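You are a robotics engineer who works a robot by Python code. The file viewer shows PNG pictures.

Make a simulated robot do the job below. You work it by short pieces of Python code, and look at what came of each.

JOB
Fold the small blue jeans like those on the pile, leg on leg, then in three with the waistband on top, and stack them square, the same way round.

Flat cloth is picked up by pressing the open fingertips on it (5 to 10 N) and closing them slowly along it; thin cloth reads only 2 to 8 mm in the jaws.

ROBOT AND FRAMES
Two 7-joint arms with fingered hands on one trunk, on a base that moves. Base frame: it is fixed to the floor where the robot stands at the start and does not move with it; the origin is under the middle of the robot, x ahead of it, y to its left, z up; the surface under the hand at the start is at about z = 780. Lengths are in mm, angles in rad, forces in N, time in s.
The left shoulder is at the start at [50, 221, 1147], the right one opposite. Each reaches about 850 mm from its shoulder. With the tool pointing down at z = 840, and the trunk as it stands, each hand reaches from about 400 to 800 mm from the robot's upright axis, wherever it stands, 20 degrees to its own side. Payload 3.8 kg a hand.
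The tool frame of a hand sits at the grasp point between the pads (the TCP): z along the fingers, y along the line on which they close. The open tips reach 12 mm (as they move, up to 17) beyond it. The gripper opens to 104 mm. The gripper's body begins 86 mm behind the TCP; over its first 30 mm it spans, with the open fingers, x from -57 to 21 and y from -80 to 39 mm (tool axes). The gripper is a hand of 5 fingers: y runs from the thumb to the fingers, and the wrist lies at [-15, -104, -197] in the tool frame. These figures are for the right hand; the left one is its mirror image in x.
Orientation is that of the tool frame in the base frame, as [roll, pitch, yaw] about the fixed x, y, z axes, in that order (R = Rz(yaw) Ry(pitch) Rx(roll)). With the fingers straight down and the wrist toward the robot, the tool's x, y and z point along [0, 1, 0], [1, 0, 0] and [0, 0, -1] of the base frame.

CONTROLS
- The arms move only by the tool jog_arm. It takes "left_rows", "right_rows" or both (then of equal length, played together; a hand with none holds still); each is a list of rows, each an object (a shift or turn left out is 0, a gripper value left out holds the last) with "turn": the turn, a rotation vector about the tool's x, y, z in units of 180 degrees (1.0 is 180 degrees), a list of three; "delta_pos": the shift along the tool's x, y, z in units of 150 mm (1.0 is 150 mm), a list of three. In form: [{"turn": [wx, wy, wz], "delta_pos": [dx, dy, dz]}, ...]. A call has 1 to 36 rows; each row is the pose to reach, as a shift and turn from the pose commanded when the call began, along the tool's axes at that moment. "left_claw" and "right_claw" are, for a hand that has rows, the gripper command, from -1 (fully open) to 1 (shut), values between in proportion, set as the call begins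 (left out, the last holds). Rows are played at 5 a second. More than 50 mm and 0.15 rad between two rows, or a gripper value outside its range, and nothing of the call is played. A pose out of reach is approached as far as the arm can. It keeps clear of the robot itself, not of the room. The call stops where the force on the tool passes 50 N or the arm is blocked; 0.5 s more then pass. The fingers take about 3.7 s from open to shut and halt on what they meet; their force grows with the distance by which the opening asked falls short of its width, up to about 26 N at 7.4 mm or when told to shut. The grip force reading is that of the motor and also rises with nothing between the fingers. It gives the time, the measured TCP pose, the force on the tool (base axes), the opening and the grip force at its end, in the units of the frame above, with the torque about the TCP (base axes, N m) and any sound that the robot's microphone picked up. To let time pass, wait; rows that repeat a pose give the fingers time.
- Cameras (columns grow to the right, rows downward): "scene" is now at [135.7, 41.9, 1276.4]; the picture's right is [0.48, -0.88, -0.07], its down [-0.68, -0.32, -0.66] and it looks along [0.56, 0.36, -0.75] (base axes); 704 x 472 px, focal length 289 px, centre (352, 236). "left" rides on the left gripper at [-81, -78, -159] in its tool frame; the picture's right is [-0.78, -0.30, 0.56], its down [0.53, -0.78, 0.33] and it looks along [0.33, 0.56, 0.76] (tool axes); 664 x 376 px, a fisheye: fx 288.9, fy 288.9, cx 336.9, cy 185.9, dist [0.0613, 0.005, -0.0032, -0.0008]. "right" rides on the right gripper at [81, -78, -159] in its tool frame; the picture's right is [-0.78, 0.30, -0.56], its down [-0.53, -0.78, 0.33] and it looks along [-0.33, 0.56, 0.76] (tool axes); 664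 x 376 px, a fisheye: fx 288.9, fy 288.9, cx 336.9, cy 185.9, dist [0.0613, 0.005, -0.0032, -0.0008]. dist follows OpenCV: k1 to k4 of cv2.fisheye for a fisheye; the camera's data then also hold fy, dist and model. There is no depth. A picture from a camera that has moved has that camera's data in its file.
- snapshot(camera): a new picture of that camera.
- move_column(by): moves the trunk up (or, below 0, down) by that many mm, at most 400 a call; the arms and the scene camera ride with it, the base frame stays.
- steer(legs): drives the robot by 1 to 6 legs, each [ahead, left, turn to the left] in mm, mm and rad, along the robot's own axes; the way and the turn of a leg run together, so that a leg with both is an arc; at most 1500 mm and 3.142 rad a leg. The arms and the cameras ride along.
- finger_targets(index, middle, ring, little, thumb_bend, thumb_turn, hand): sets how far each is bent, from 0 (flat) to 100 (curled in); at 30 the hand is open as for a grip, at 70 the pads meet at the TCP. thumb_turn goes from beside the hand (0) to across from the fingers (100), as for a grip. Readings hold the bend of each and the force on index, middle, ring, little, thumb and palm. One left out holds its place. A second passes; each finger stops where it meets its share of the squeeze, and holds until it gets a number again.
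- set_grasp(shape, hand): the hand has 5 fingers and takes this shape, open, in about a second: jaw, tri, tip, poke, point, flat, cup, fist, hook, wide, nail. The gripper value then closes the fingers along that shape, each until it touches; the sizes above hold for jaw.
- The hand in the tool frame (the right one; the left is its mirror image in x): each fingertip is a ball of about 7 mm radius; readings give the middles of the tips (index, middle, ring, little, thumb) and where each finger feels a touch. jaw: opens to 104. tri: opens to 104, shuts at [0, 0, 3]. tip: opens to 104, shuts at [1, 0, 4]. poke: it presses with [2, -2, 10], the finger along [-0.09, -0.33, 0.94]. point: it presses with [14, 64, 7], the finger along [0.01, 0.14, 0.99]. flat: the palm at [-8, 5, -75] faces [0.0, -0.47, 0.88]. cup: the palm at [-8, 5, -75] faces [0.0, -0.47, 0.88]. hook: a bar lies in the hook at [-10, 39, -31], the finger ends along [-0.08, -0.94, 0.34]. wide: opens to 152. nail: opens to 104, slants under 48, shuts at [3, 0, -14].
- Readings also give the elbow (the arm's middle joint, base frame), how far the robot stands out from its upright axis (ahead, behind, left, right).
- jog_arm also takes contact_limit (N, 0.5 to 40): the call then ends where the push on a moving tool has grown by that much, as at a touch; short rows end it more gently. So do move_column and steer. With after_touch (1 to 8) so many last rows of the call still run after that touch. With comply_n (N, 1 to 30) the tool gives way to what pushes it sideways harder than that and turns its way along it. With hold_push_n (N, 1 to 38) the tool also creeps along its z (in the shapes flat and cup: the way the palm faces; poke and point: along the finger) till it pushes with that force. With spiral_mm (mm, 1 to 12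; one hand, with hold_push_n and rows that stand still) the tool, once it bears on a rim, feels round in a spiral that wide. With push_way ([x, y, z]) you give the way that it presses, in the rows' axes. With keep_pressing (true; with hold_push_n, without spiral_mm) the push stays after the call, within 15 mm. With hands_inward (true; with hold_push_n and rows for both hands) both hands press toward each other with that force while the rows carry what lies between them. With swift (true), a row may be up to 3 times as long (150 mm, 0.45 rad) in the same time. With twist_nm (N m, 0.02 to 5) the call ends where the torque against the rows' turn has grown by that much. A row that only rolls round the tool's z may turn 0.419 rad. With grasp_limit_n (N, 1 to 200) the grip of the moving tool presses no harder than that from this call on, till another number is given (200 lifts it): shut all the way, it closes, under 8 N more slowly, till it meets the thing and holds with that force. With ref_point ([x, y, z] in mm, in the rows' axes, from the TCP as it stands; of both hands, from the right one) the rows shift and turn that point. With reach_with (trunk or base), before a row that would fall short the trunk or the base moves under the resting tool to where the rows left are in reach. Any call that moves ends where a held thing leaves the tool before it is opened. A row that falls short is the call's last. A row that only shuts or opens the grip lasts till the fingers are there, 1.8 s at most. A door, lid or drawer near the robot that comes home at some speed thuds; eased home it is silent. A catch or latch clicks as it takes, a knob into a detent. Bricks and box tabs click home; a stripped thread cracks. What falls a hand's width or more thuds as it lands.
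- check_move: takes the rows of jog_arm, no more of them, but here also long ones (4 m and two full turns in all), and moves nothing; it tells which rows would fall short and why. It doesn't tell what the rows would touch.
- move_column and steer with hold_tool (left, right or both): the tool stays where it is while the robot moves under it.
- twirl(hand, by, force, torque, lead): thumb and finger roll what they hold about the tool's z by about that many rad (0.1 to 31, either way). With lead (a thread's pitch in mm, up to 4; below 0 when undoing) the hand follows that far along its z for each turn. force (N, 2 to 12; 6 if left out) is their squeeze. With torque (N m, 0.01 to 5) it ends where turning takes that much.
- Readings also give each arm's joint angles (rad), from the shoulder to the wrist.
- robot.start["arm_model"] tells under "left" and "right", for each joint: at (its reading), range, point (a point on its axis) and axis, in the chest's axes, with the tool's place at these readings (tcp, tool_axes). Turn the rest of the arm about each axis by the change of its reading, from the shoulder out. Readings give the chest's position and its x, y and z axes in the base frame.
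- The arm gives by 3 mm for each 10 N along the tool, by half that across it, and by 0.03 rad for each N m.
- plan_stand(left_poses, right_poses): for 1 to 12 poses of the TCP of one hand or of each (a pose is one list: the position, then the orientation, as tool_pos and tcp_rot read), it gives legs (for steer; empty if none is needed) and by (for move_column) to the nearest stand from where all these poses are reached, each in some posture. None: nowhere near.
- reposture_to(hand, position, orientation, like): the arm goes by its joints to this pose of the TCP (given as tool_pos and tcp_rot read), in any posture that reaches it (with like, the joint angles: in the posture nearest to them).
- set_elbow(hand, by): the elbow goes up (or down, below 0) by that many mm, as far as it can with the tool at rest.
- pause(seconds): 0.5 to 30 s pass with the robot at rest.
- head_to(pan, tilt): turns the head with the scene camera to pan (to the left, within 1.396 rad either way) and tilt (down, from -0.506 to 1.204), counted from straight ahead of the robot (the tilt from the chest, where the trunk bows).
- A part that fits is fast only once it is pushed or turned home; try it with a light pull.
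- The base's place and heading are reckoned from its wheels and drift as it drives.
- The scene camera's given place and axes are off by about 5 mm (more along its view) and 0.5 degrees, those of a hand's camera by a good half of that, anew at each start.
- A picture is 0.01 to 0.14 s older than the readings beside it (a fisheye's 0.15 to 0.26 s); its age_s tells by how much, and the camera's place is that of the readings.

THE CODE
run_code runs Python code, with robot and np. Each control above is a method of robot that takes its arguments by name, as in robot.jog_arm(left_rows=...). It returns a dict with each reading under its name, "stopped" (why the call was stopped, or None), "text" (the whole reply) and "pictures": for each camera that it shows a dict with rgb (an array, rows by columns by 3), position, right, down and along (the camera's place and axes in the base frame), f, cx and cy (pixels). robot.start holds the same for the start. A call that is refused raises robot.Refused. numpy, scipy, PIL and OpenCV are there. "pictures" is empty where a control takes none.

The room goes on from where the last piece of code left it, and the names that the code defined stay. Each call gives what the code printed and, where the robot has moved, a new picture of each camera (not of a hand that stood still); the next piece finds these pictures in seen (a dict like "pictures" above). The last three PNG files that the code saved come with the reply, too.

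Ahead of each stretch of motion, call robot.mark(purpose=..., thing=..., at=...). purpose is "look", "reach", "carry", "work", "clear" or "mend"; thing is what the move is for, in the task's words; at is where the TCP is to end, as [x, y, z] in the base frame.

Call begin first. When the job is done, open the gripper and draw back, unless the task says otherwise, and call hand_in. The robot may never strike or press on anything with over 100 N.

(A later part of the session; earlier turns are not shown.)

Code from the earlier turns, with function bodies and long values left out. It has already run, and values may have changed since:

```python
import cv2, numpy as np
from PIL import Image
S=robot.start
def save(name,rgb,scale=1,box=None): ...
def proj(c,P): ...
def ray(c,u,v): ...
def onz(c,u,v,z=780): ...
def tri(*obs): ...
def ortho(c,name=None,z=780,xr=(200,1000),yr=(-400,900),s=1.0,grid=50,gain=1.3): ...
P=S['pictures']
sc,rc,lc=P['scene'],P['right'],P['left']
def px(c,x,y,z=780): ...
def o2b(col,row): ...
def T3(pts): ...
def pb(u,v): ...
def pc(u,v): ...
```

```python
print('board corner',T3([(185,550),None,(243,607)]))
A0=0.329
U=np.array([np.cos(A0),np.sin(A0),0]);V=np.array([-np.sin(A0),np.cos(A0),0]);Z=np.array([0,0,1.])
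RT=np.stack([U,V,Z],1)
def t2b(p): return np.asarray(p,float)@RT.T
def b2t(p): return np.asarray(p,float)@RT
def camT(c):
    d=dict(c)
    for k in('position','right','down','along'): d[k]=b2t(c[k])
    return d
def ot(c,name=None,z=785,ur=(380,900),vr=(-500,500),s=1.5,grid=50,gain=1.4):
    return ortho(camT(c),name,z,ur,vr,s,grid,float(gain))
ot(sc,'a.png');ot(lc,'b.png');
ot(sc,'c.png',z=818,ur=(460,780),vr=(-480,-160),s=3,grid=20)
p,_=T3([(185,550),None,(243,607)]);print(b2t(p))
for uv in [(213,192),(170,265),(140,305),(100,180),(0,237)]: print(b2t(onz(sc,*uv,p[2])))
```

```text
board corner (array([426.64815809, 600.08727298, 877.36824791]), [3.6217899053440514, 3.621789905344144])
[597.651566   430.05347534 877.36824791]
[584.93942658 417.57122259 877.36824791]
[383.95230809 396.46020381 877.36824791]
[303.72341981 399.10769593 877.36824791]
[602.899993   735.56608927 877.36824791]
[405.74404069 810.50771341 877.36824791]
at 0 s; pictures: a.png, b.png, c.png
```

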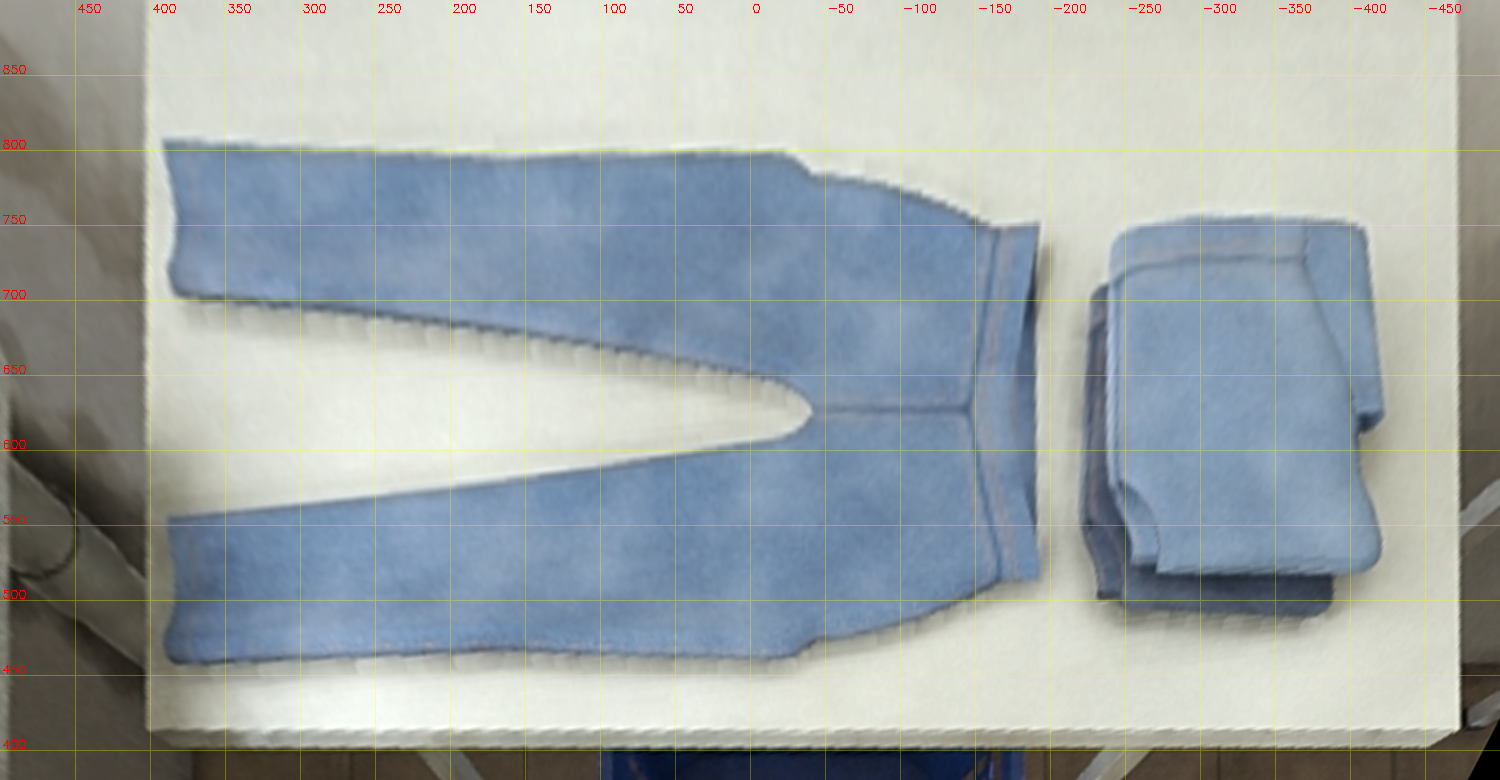

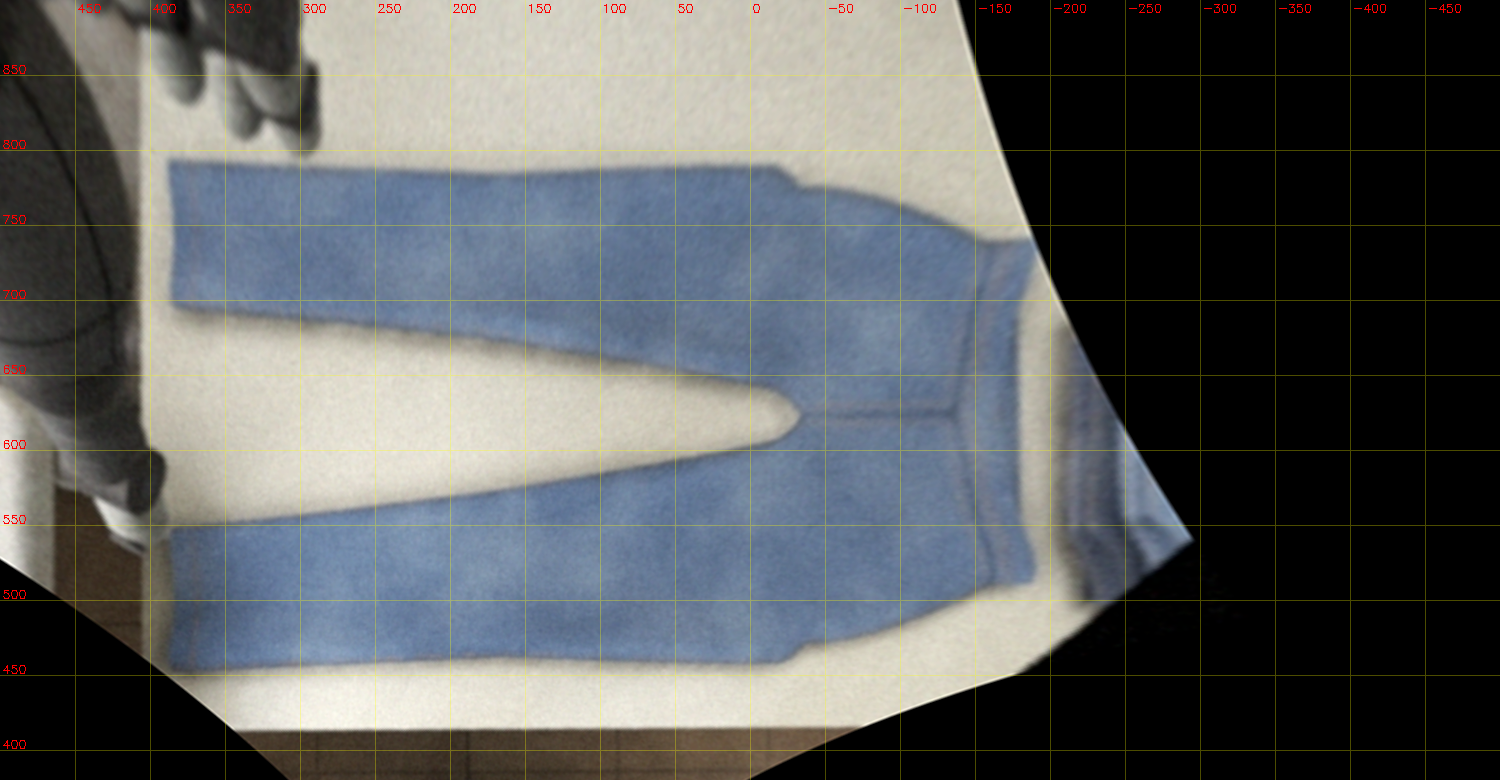

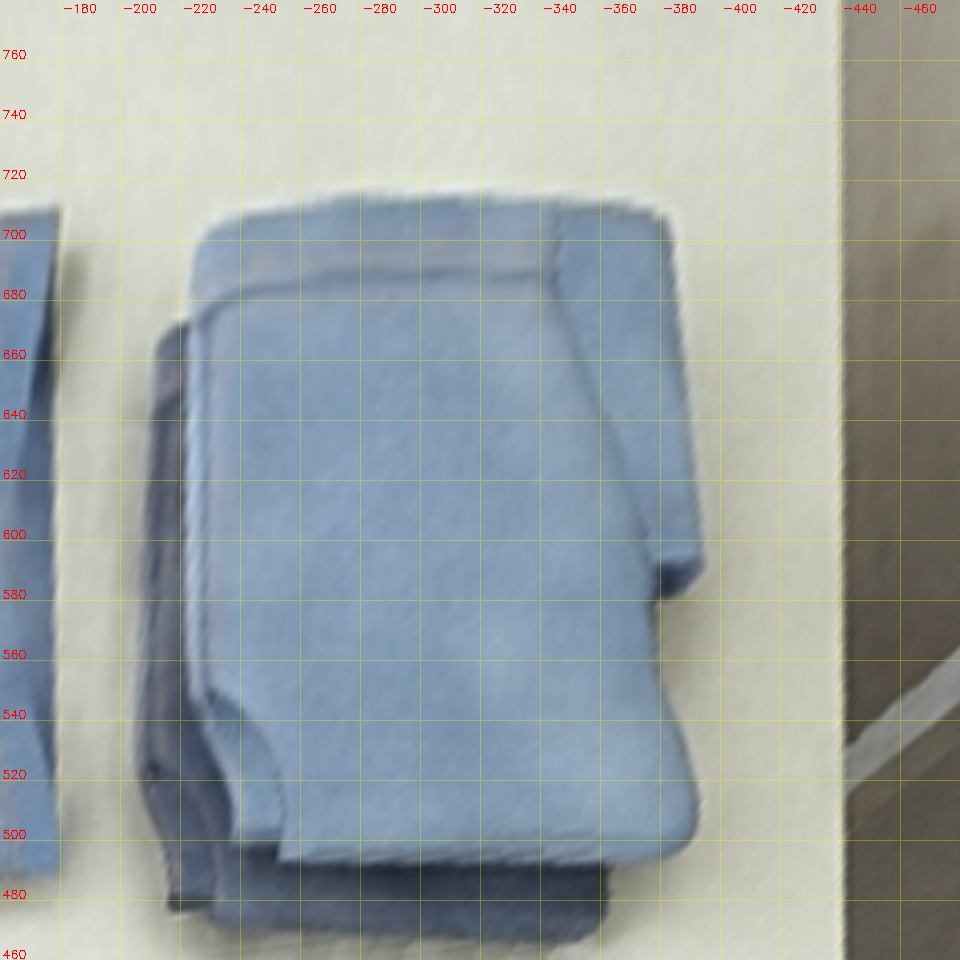

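```python
robot.mark(purpose="look",thing="ironing board beside the left elbow",at=[427,447,1020])
r=robot.head_to(pan=1.3,tilt=0.8)
print(r['text'])
c=robot.snapshot(camera='scene')['pictures']['scene']
ot(c,'a.png',z=877,ur=(-500,900),vr=(100,1100),s=0.8,grid=100)
ot(lc,'b.png',z=877,ur=(300,900),vr=(200,800),s=1.2,grid=50)
ot(sc,'c.png',z=877,ur=(300,900),vr=(200,800),s=1.2,grid=50)
```

```text
time: 1.5
left_tool_pos: [426.9, 447.3, 1019.5]
left_tcp_rot: [-3.138, 0.005, 1.571]
left_force: [0.1, 0.0, 0.0]
left_torque: [0.0, 0.01, 0.0]
left_gripper_width: 103.7
left_finger_force: 0.0
left_shape: jaw
left_bend: [30.0, 30.0, 30.0, 30.0, 30.0, 97.0]
left_finger forces: [0.0, 0.1, 0.1, 0.1, 0.0, 0.0]
left_fingertips: [[-6.5, 57.7, 3.8], [11.4, 58.4, 3.3], [27.6, 60.1, -0.3], [42.9, 56.3, -19.1], [-0.1, -58.6, 2.0]]
left_joint angles: [0.281, 0.866, 0.572, 2.059, 1.009, -1.803, 0.052]
left_elbow: [100.1, 454.0, 975.0]
right_tool_pos: [492.8, 62.6, 1101.0]
right_tcp_rot: [-3.135, 0.009, 1.571]
right_force: [0.0, -0.1, 0.0]
right_torque: [0.02, 0.0, 0.01]
right_gripper_width: 103.7
right_finger_force: 0.1
right_shape: jaw
right_bend: [30.0, 30.0, 30.0, 30.0, 30.0, 97.0]
right_finger forces: [0.0, 0.0, 0.1, 0.1, 0.0, 0.0]
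right_fingertips: [[6.3, 57.6, 3.2], [-10.9, 58.3, 3.9], [-28.0, 58.7, 0.2], [-43.5, 56.2, -18.9], [0.2, -59.3, 1.8]]
right_joint angles: [1.955, 0.251, -1.386, 1.676, -1.948, 1.691, -1.778]
right_elbow: [331.1, -266.0, 1222.1]
trunk travel left (down, up): [-225.0, 231.0]
robot x, y, heading: [-0.0, 0.3, 0.002]
stands out: [570.0, 320.0, 520.0, 330.0]
chest position: [10.9, 0.3, 1152.7]
chest axes: [[0.9901, 0.0, -0.1406], [0.0, 1.0, -0.0001], [0.1406, 0.0001, 0.9901]]
head pan, tilt: [1.3, 0.801]
at 2 s; pictures: scene, a.png, b.png, c.png
```

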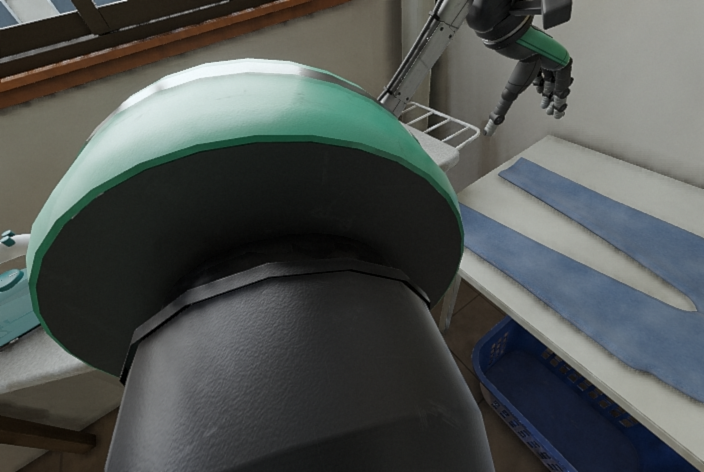

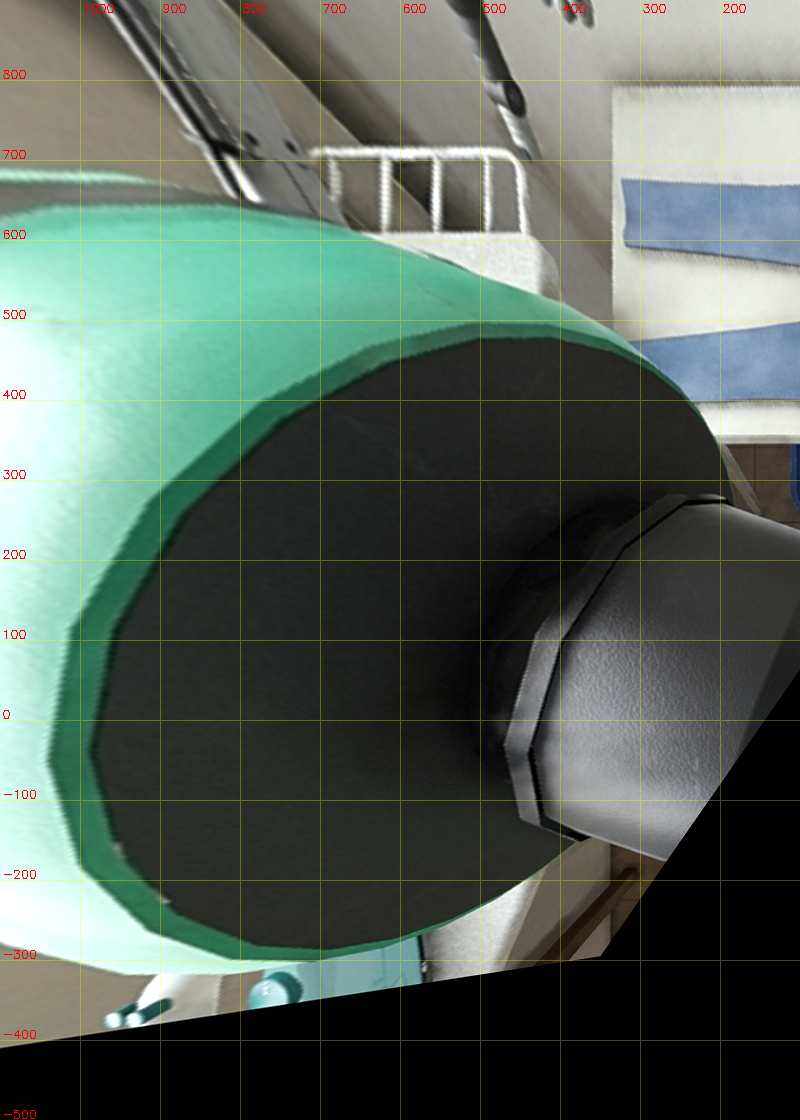

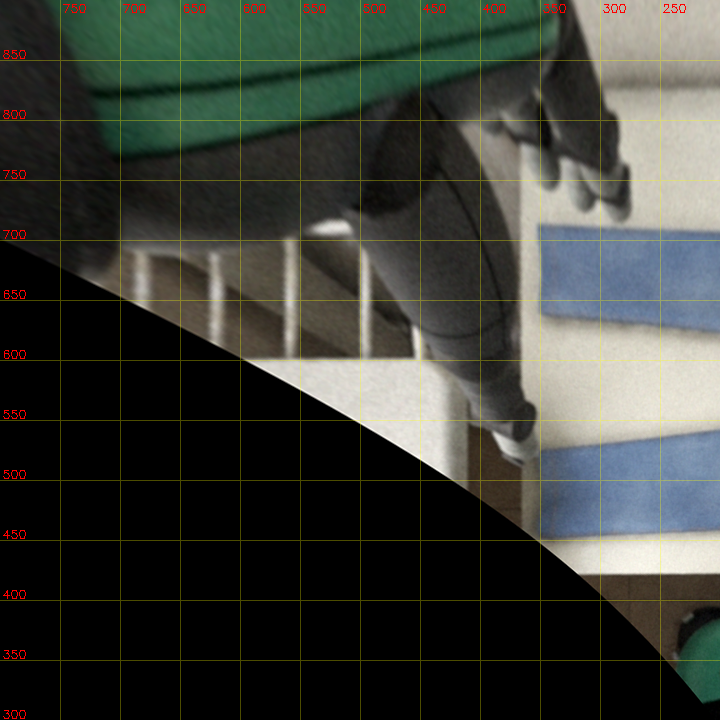

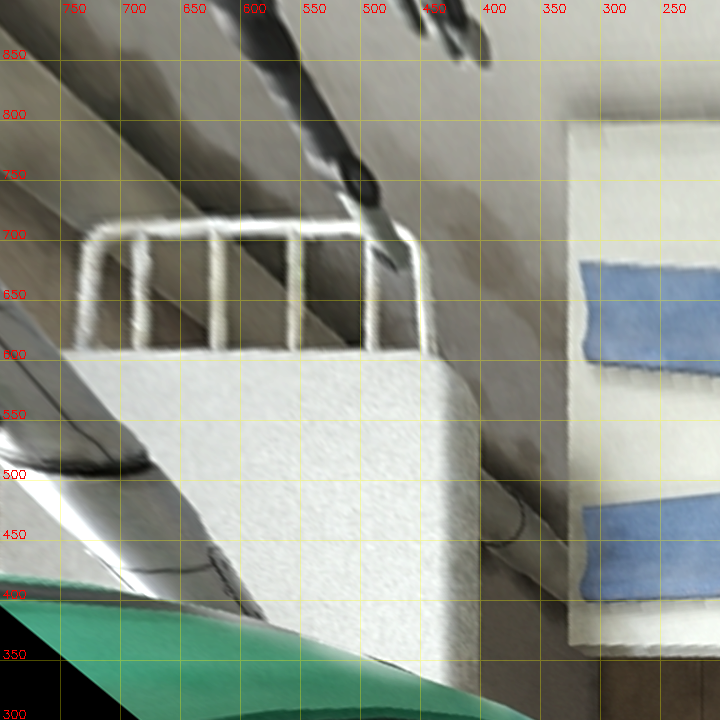

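```python
from scipy.spatial.transform import Rotation as Rot, Slerp
from scipy.optimize import least_squares
last=r
R0=np.array([[0,1,0],[1,0,0],[0,0,-1.]]).T   # columns = tool axes, in table frame
def ori(yaw=0,tilt=0,roll=0):
    """table-frame orientation. yaw deg left; tilt>0: fingers point away from wrist side (forward); roll about the forward axis"""
    return Rot.from_euler('z',yaw,degrees=True).as_matrix()@Rot.from_euler('x',roll,degrees=True).as_matrix()@Rot.from_euler('y',-tilt,degrees=True).as_matrix()@R0
def pose6(p,R): return list(t2b(p))+list(Rot.from_matrix(RT@R).as_euler('xyz'))
def meas(h,r=None):
    r=r or last
    return b2t(r[h+'_tool_pos']),RT.T@Rot.from_euler('xyz',r[h+'_tcp_rot']).as_matrix()
AM=S['arm_model']
def fk(h,q):
    m=AM[h];R=np.eye(3);t=np.zeros(3);pts=[]
    for i in range(7):
        a=np.array(m['axis'][i]);p=np.array(m['point'][i]);pts.append(R@p+t)
        Ri=Rot.from_rotvec(a/np.linalg.norm(a)*(q[i]-m['at'][i])).as_matrix()
        t=R@(p-Ri@p)+t;R=R@Ri
    return R@np.array(m['tcp'])+t,R@np.array(m['tool_axes']).T,pts
CH0=(np.array(S['chest position']),np.array(S['chest axes']).T)
def ik(h,p,R,base,q0,ch=CH0,w=0.5):
    bu,bv,bth=base
    Rb=Rot.from_euler('z',bth).as_matrix();cp=Rb@ch[0]+[bu,bv,0];cR=Rb@ch[1]
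    pc_=cR.T@(np.array(p)-cp);Rc=cR.T@R
    rg=np.array(AM[h]['range']);q0=np.clip(q0,rg[:,0]+.021,rg[:,1]-.021)
    def f(q):
        a,B,_=fk(h,q);return np.r_[a-pc_,200*Rot.from_matrix(B.T@Rc).as_rotvec(),w*(q-q0)]
    s=least_squares(f,q0,bounds=(rg[:,0]+.02,rg[:,1]-.02))
    pts=fk(h,s.x)[2]
    return s.x,np.linalg.norm(s.fun[:6]),cR@pts[3]+cp
np.set_printoptions(precision=2,suppress=True,linewidth=160)
for base in [(100,50,0),(130,50,0)]:
  for h,poses in [('left',[((465,335,795),ori()),((620,335,900),ori(0,-10)),((785,335,812),ori(0,-20))]),('right',[((500,-130,795),ori()),((620,-130,900),ori(0,-10)),((750,-130,812),ori(0,-20)),((700,225,800),ori(90)),((700,-305,840),ori(0,-20))])]:
    q=np.array(S[h+'_joint angles'])
    for p,R in poses:
        q,e,el=ik(h,p,R,base,q);print(base,h,p,round(e,1),q,el)
print(robot.plan_stand(left_poses=[pose6((465,335,795),ori()),pose6((785,335,812),ori(0,-20))],right_poses=[pose6((500,-130,795),ori()),pose6((750,-130,812),ori(0,-20))]))
```

```text
(100, 50, 0) left (465, 335, 795) 0.0 [-0.38  0.46  0.22  2.43  0.39 -1.28  0.22] [ 47.17 405.62 907.6 ]
(100, 50, 0) left (620, 335, 900) 0.0 [ 0.57  0.44 -0.04  1.9   0.45 -1.81  0.18] [288.13 394.8  919.59]
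(100, 50, 0) left (785, 335, 812) 0.0 [ 1.32  0.18 -0.22  0.39  0.3  -1.27 -0.08] [ 428.23  315.98 1064.6 ]
(100, 50, 0) right (500, -130, 795) 0.0 [ 1.45  1.19 -1.89  2.36 -2.73  1.15 -1.62] [ 278.1  -431.57 1104.05]
(100, 50, 0) right (620, -130, 900) 0.0 [ 1.67  0.97 -1.62  1.93 -2.03  1.24 -2.1 ] [ 339.15 -395.38 1138.04]
(100, 50, 0) right (750, -130, 812) 0.0 [ 1.51  0.45 -1.56  0.93 -1.82  1.14 -2.61] [ 420.77 -270.54 1092.09]
(100, 50, 0) right (700, 225, 800) 91.3 [ 1.86 -0.13 -2.4   1.19 -1.57  0.07 -2.98] [ 437.07 -112.43 1169.32]
(100, 50, 0) right (700, -305, 840) 0.0 [ 2.07  0.72 -2.51  1.19 -1.08  0.78 -2.9 ] [ 374.82 -350.95 1204.91]
(130, 50, 0) left (465, 335, 795) 4.6 [-0.44  0.24  0.29  2.49  0.38 -1.31  0.02] [ 49.61 347.84 895.92]
(130, 50, 0) left (620, 335, 900) 0.0 [ 0.49  0.33  0.07  2.02  0.35 -1.89  0.09] [301.74 367.95 898.27]
(130, 50, 0) left (785, 335, 812) 0.0 [ 1.07  0.2  -0.11  0.84  0.23 -1.47 -0.05] [427.6  325.91 999.16]
(130, 50, 0) right (500, -130, 795) 0.0 [ 1.44  1.24 -1.93  2.45 -2.81  1.18 -1.58] [ 294.8  -437.73 1104.4 ]
(130, 50, 0) right (620, -130, 900) 0.0 [ 1.68  1.04 -1.64  2.05 -2.05  1.26 -2.04] [ 354.21 -407.22 1139.94]
(130, 50, 0) right (750, -130, 812) 0.0 [ 1.52  0.57 -1.6   1.16 -1.85  1.14 -2.48] [ 437.55 -302.85 1096.86]
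(130, 50, 0) right (700, 225, 800) 80.2 [ 1.88 -0.11 -2.37  1.27 -1.57  0.1  -2.98] [ 467.64 -118.33 1175.81]
(130, 50, 0) right (700, -305, 840) 0.0 [ 2.15  0.81 -2.55  1.37 -1.2   0.76 -2.8 ] [ 383.06 -371.98 1215.15]
{'stopped': None, 'text': 'legs: [[150.0, 0.0, 0.0], [0.0, 0.0, 0.262]]\nby: 0.0', 'legs': [[150.0, 0.0, 0.0], [0.0, 0.0, 0.262]], 'by': 0.0, 'pictures': {}}
at 2 s; pictures: scene
```

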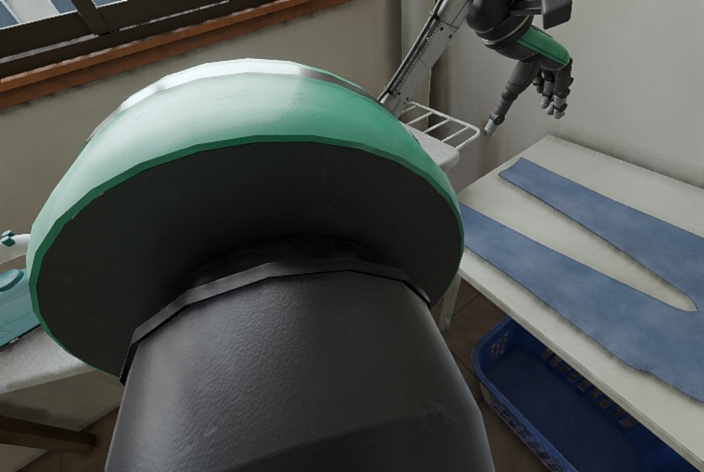

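```python
robot.mark(purpose="reach",thing="small blue jeans",at=list(t2b([542,437,1020])))
r=robot.steer(legs=[[115.6,8.8,0.327]]);print(r['stopped'],r['robot x, y, heading'])
r=robot.head_to(pan=0.0,tilt=0.8);last=r
print(r['text'])
c=robot.snapshot(camera='scene')['pictures']['scene']
ot(c,'a.png')
ot(robot.snapshot(camera='right')['pictures']['right'],'b.png')
ot(robot.snapshot(camera='left')['pictures']['left'],'c.png')
print(meas('left'),meas('right'))
```

```text
None [115.2, 24.5, 0.327]
time: 5.4
left_tool_pos: [374.5, 586.4, 1018.9]
left_tcp_rot: [-3.138, 0.006, 1.895]
left_force: [-0.2, -0.2, 0.0]
left_torque: [0.02, -0.02, 0.01]
left_gripper_width: 103.7
left_finger_force: 0.1
left_shape: jaw
left_bend: [30.0, 30.0, 30.0, 30.0, 30.0, 97.0]
left_finger forces: [0.0, 0.0, 0.0, 0.0, 0.0, 0.0]
left_fingertips: [[-6.5, 57.7, 3.8], [11.4, 58.4, 3.3], [27.6, 60.1, -0.3], [42.9, 56.3, -19.1], [-0.1, -58.6, 2.0]]
left_joint angles: [0.281, 0.864, 0.574, 2.059, 1.009, -1.803, 0.052]
left_elbow: [61.9, 488.0, 975.0]
right_tool_pos: [559.6, 243.3, 1100.7]
right_tcp_rot: [-3.134, 0.009, 1.896]
right_force: [0.0, 0.1, 0.0]
right_torque: [0.0, -0.01, 0.0]
right_gripper_width: 103.7
right_finger_force: 0.1
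right_shape: jaw
right_bend: [30.0, 30.0, 30.0, 30.0, 30.0, 97.0]
right_finger forces: [0.1, 0.0, 0.0, 0.0, 0.0, 0.0]
right_fingertips: [[6.3, 57.6, 3.2], [-10.9, 58.3, 3.9], [-28.0, 58.7, 0.2], [-43.5, 56.2, -18.9], [0.2, -59.3, 1.8]]
right_joint angles: [1.955, 0.251, -1.386, 1.676, -1.948, 1.691, -1.778]
right_elbow: [511.1, -120.1, 1222.2]
trunk travel left (down, up): [-225.0, 231.0]
robot x, y, heading: [115.0, 24.4, 0.327]
stands out: [570.0, 390.0, 520.0, 330.0]
chest position: [123.1, 29.9, 1152.8]
chest axes: [[0.9383, 0.316, -0.1406], [-0.3192, 0.9477, -0.0001], [0.1332, 0.045, 0.9901]]
head pan, tilt: [0.0, 0.801]
(array([ 543.88,  433.95, 1018.9 ]), array([[ 0.  ,  1.  , -0.  ],
       [ 1.  , -0.  , -0.01],
       [-0.01, -0.  , -1.  ]])) (array([ 608.2 ,   49.45, 1100.7 ]), array([[ 0.  ,  1.  , -0.01],
       [ 1.  , -0.  , -0.01],
       [-0.01, -0.01, -1.  ]]))
at 5 s; pictures: scene, right, left, a.png, b.png, c.png
```

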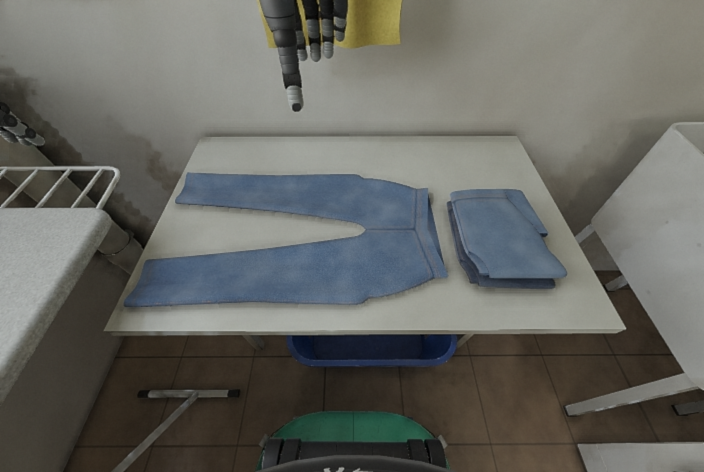

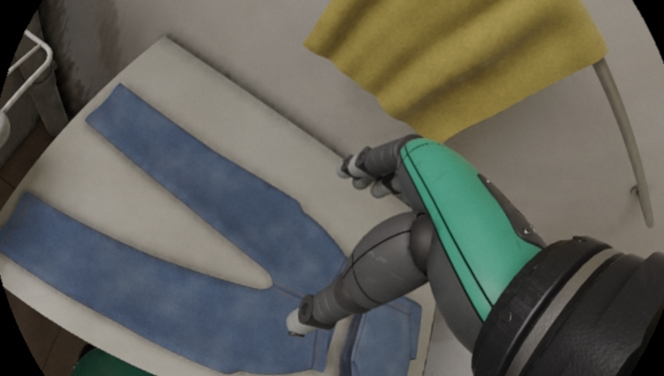

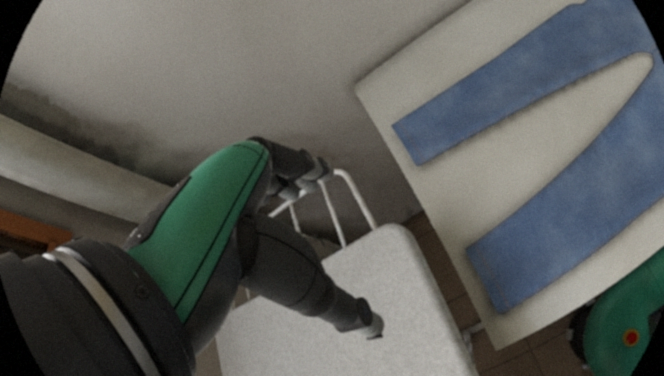

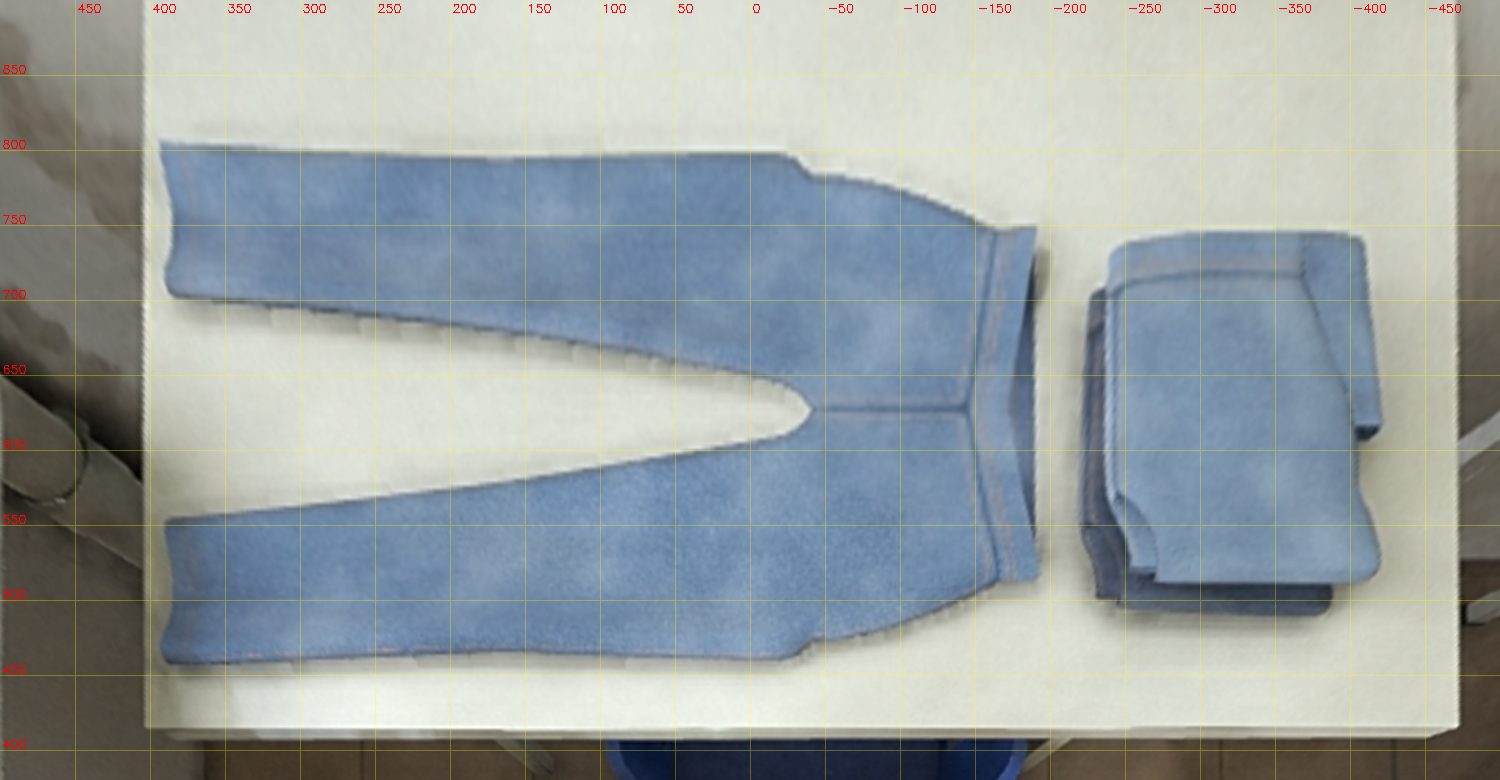

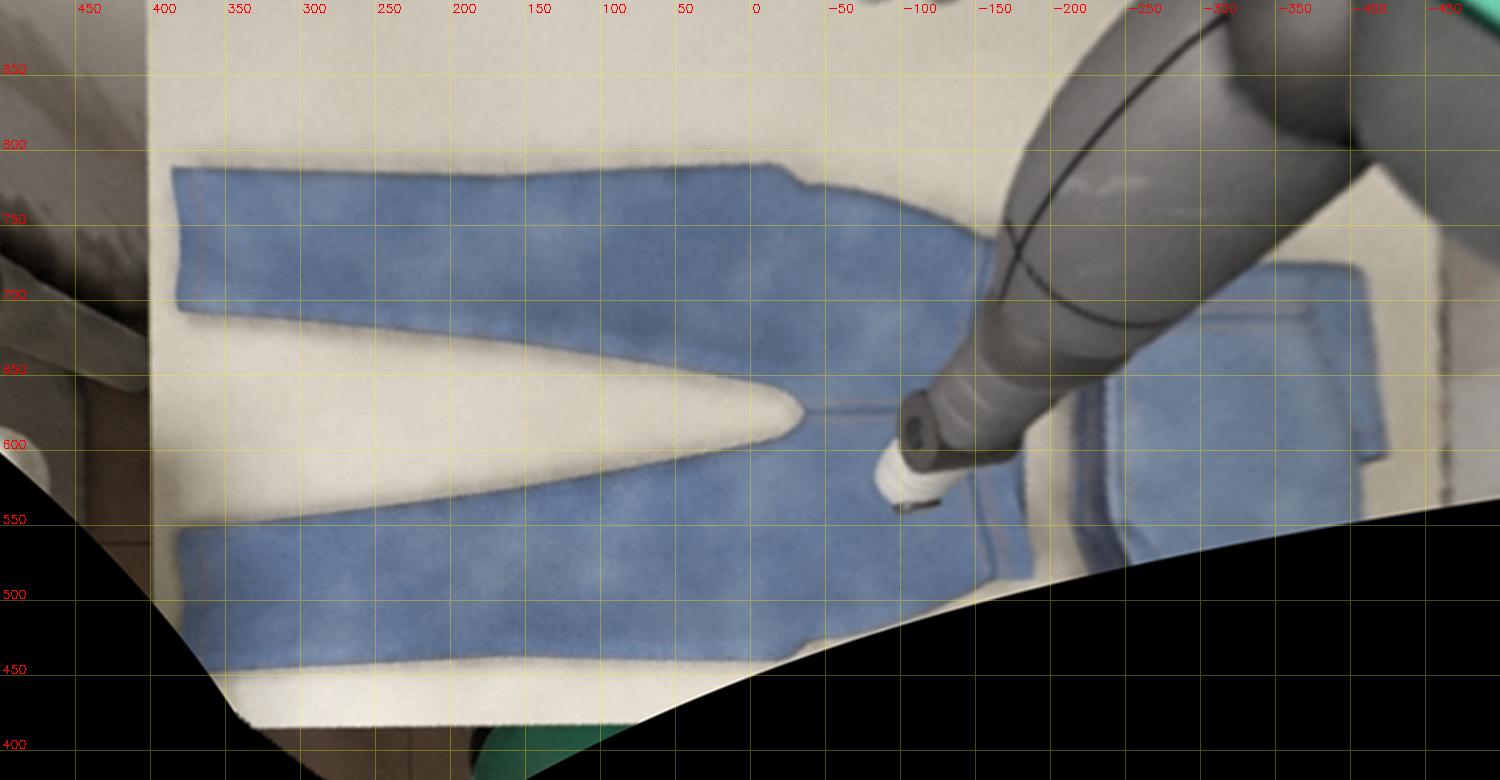

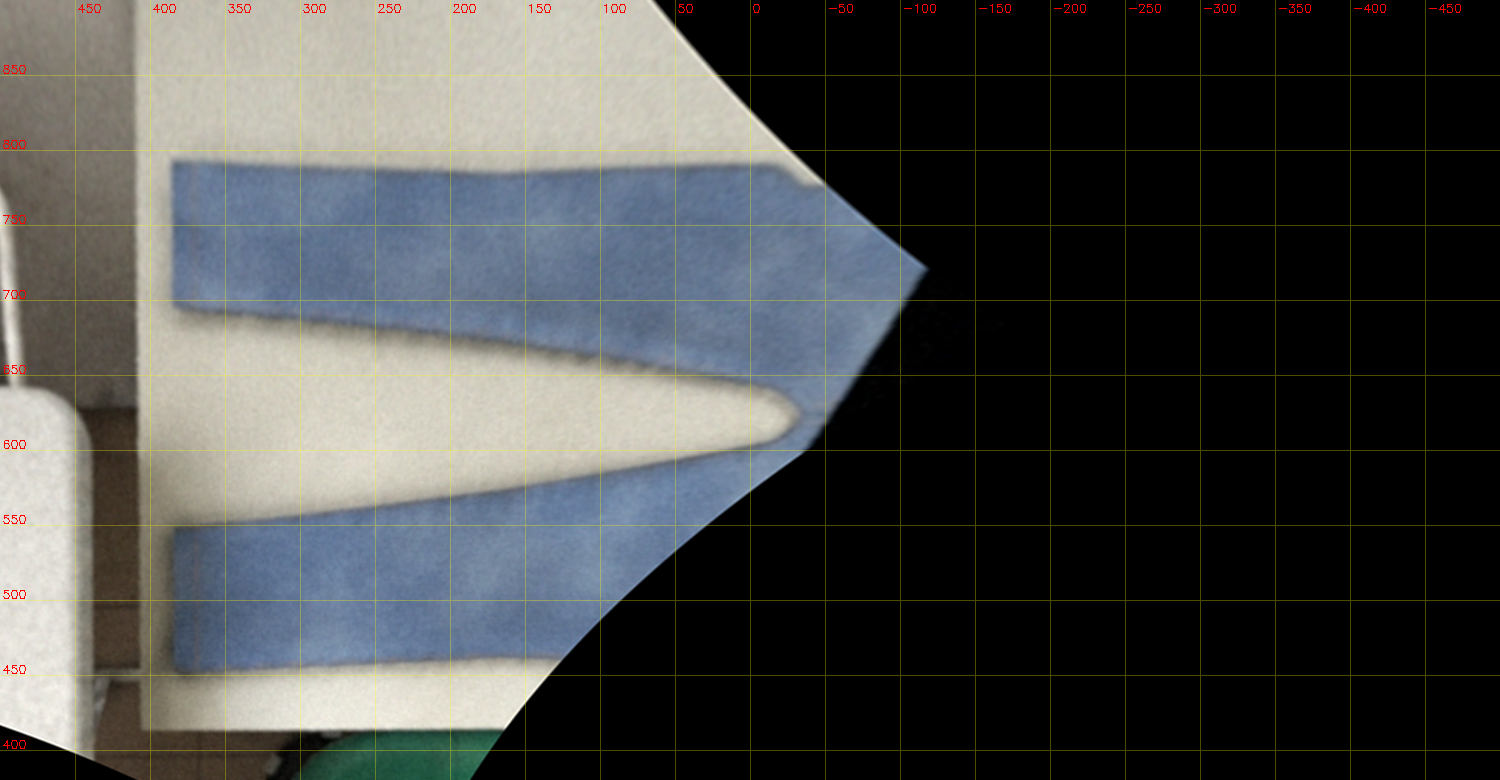

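```python
from scipy.interpolate import PchipInterpolator, CubicSpline
def curve(h,wps,n,ease=True,start=None,lin=False):
    p0,Q0=start or meas(h)
    ps=np.array([p0]+[np.array(w[0],float) for w in wps]);Rs=[Q0]
    for w in wps: Rs.append(Rs[-1] if w[1] is None else w[1])
    Rs=Rot.from_matrix(np.array(Rs))
    d=[max(np.linalg.norm(ps[i+1]-ps[i]),250*(Rs[i].inv()*Rs[i+1]).magnitude(),1e-3) for i in range(len(wps))]
    s=np.r_[0,np.cumsum(d)];s/=s[-1]
    t=np.arange(1,n+1)/n
    if ease: t=0.5*t+0.5*(3*t*t-2*t**3)
    pp=PchipInterpolator(s,ps)(t) if not lin else np.stack([np.interp(t,s,ps[:,k]) for k in range(3)],1)
    RR=Slerp(s,Rs)(np.clip(t,0,1)).as_matrix()
    return list(zip(pp,RR))
def rows(h,poses,start=None):
    p0,Q0=start or meas(h)
    return [{'delta_pos':(Q0.T@(np.array(p)-p0)/150).tolist(),'turn':(Rot.from_matrix(Q0.T@R).as_rotvec()/np.pi).tolist()} for p,R in poses]
def claw(w): return float(np.clip(1-2*w/104,-1,1))
def show(r=None):
    r=r or last
    print('t',r['time'],'stopped:',r['stopped'])
    for h in('left','right'):
        if h+'_tool_pos' not in r: continue
        p,R=meas(h,r)
        print(h,'p',p,'z',R[:,2],'y',R[:,1],'F',b2t(r[h+'_force']),'w',r[h+'_gripper_width'],'ff',r[h+'_finger forces'],'elbow',b2t(r[h+'_elbow']),'q',r[h+'_joint angles'])
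def jog(L=None,Rr=None,**kw):
    global last
    a={}
    if L is not None: a['left_rows']=rows('left',L)
    if Rr is not None: a['right_rows']=rows('right',Rr)
    r=robot.jog_arm(**a,**kw);last={**last,**r};show();return r
def chk(L=None,Rr=None):
    a={}
    if L is not None: a['left_rows']=rows('left',L)
    if Rr is not None: a['right_rows']=rows('right',Rr)
    print(robot.check_move(**a)['text'])
def snap(k): return robot.snapshot(camera=k)['pictures'][k]
def mark(p,t,at): robot.mark(purpose=p,thing=t,at=[float(x) for x in t2b(at)])
L=curve('left',[((495,350,930),ori()),((479,335,820),ori())],12)
Rr=curve('right',[((525,-105,920),ori()),((516,-125,820),ori())],12)
chk(L+[((479,335,790),ori()),((620,335,900),ori(0,-10)),((780,335,812),ori(0,-20))],Rr+[((516,-125,790),ori()),((620,-125,900),ori(0,-10)),((750,-125,812),ori(0,-20))])
```

```text
every row is in reach
left fingertips at the last pose, as now bent (base frame): [[682.0, 581.0, 790.0], [677.0, 597.0, 788.0], [674.0, 614.0, 792.0], [673.0, 630.0, 811.0], [577.0, 551.0, 831.0]]
right fingertips at the last pose, as now bent (base frame): [[799.0, 147.0, 790.0], [805.0, 131.0, 788.0], [812.0, 116.0, 792.0], [821.0, 103.0, 811.0], [697.0, 106.0, 831.0]]
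at 5 s; pictures: scene
```

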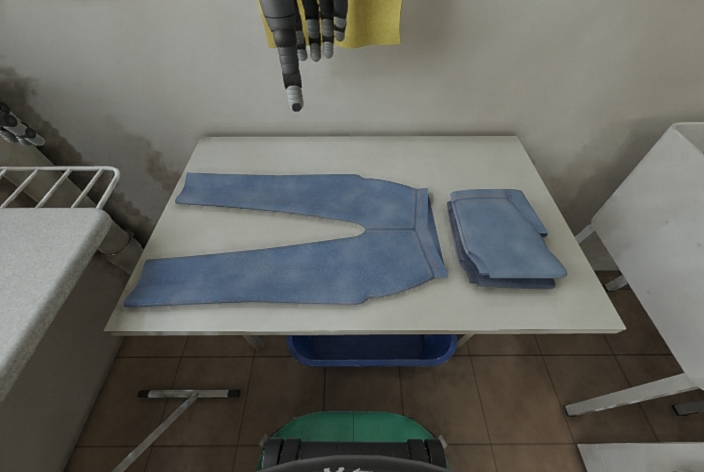

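```python
mark('reach','near leg of the jeans',(479,335,820))
r=robot.set_elbow(hand='left',by=80);last={**last,**r};show()
L=curve('left',[((495,350,930),ori()),((479,335,820),ori())],12)
Rr=curve('right',[((525,-105,920),ori()),((516,-125,820),ori())],12)
r=jog(L,Rr,left_claw=claw(50),right_claw=claw(50))
print(r['left_fingertips'],r['right_fingertips'])
```

```text
t 6.7 stopped: None
left p [ 543.94  433.82 1019.2 ] z [-0.01 -0.01 -1.  ] y [ 1.   -0.   -0.01] F [-0.28  0.1   0.2 ] w 103.7 ff [0.0, 0.1, 0.1, 0.1, 0.0, 0.0] elbow [ 155.24  488.76 1056.  ] q [-0.222, 1.19, 0.812, 2.059, 1.29, -1.47, 0.204]
right p [ 608.26   49.32 1100.7 ] z [-0.01 -0.01 -1.  ] y [ 1.   -0.   -0.01] F [0. 0. 0.] w 103.7 ff [0.0, 0.0, 0.1, 0.0, 0.1, 0.0] elbow [ 444.88 -278.79 1222.2 ] q [1.957, 0.251, -1.384, 1.676, -1.946, 1.693, -1.78]
t 10.2 stopped: None
left p [479.31 334.9  819.8 ] z [-0. -0. -1.] y [ 1.  0. -0.] F [0.13 0.06 0.2 ] w 49.2 ff [0.0, 0.0, 0.0, 0.0, 0.0, 0.0] elbow [ 55.95 423.86 978.9 ] q [-0.578, 0.771, 0.492, 2.398, 0.709, -1.126, 0.328]
right p [ 516.2 -125.3  820.1] z [-0.  0. -1.] y [ 1. -0. -0.] F [0.13 0.06 0.1 ] w 49.4 ff [0.1, 0.0, 0.1, 0.1, 0.0, 0.1] elbow [ 348.77 -455.09 1091.1 ] q [1.456, 0.953, -1.791, 2.356, -2.644, 1.353, -1.546]
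[[-6.6, 32.0, 4.0], [10.7, 31.6, 3.6], [26.8, 32.7, 0.3], [41.9, 34.8, -12.3], [0.1, -33.4, 3.5]] [[5.3, 31.7, 4.0], [-11.4, 31.4, 3.5], [-27.3, 32.1, 0.1], [-42.6, 35.0, -12.5], [0.7, -33.5, 2.4]]
at 10 s; pictures: scene, right, left
```

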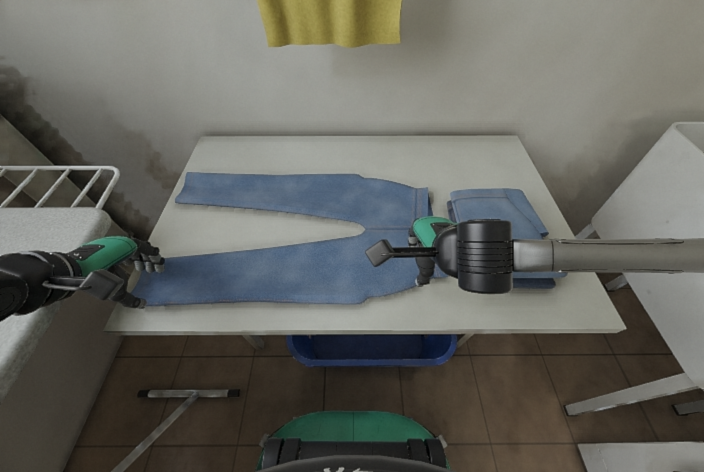

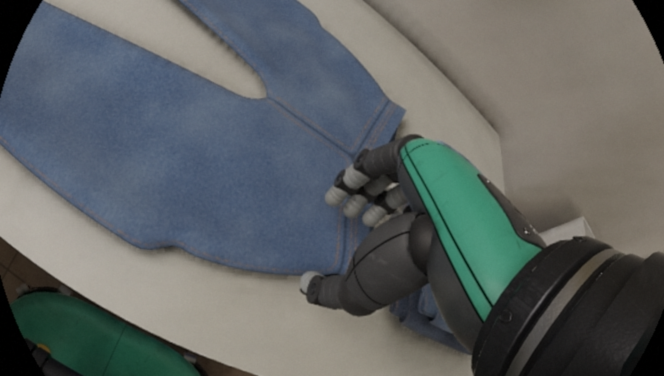

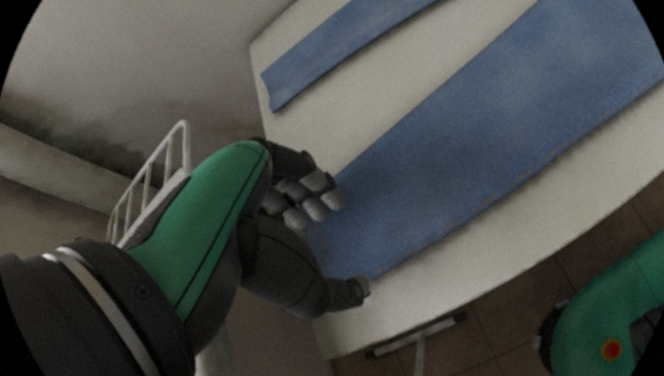

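```python
def tips(h,r=None):
    r=r or last;p,R=meas(h,r);return np.array([p+R@np.array(t) for t in r[h+'_fingertips']])
def otm(c,name,z,ur,vr,s,pts=(),grid=20,gain=1.6):
    im=ot(c,None,z,ur,vr,s,grid,gain)
    for p in pts: cv2.circle(im,(int((vr[1]-p[1])*s),int((ur[1]-p[0])*s)),int(7*s),(255,0,0),1)
    Image.fromarray(im).save(name)
otm(seen['left'],'a.png',784,(400,620),(180,440),4,tips('left'))
otm(seen['right'],'b.png',784,(420,680),(-240,40),4,tips('right'))
```

```text
at 10 s; pictures: a.png, b.png
```

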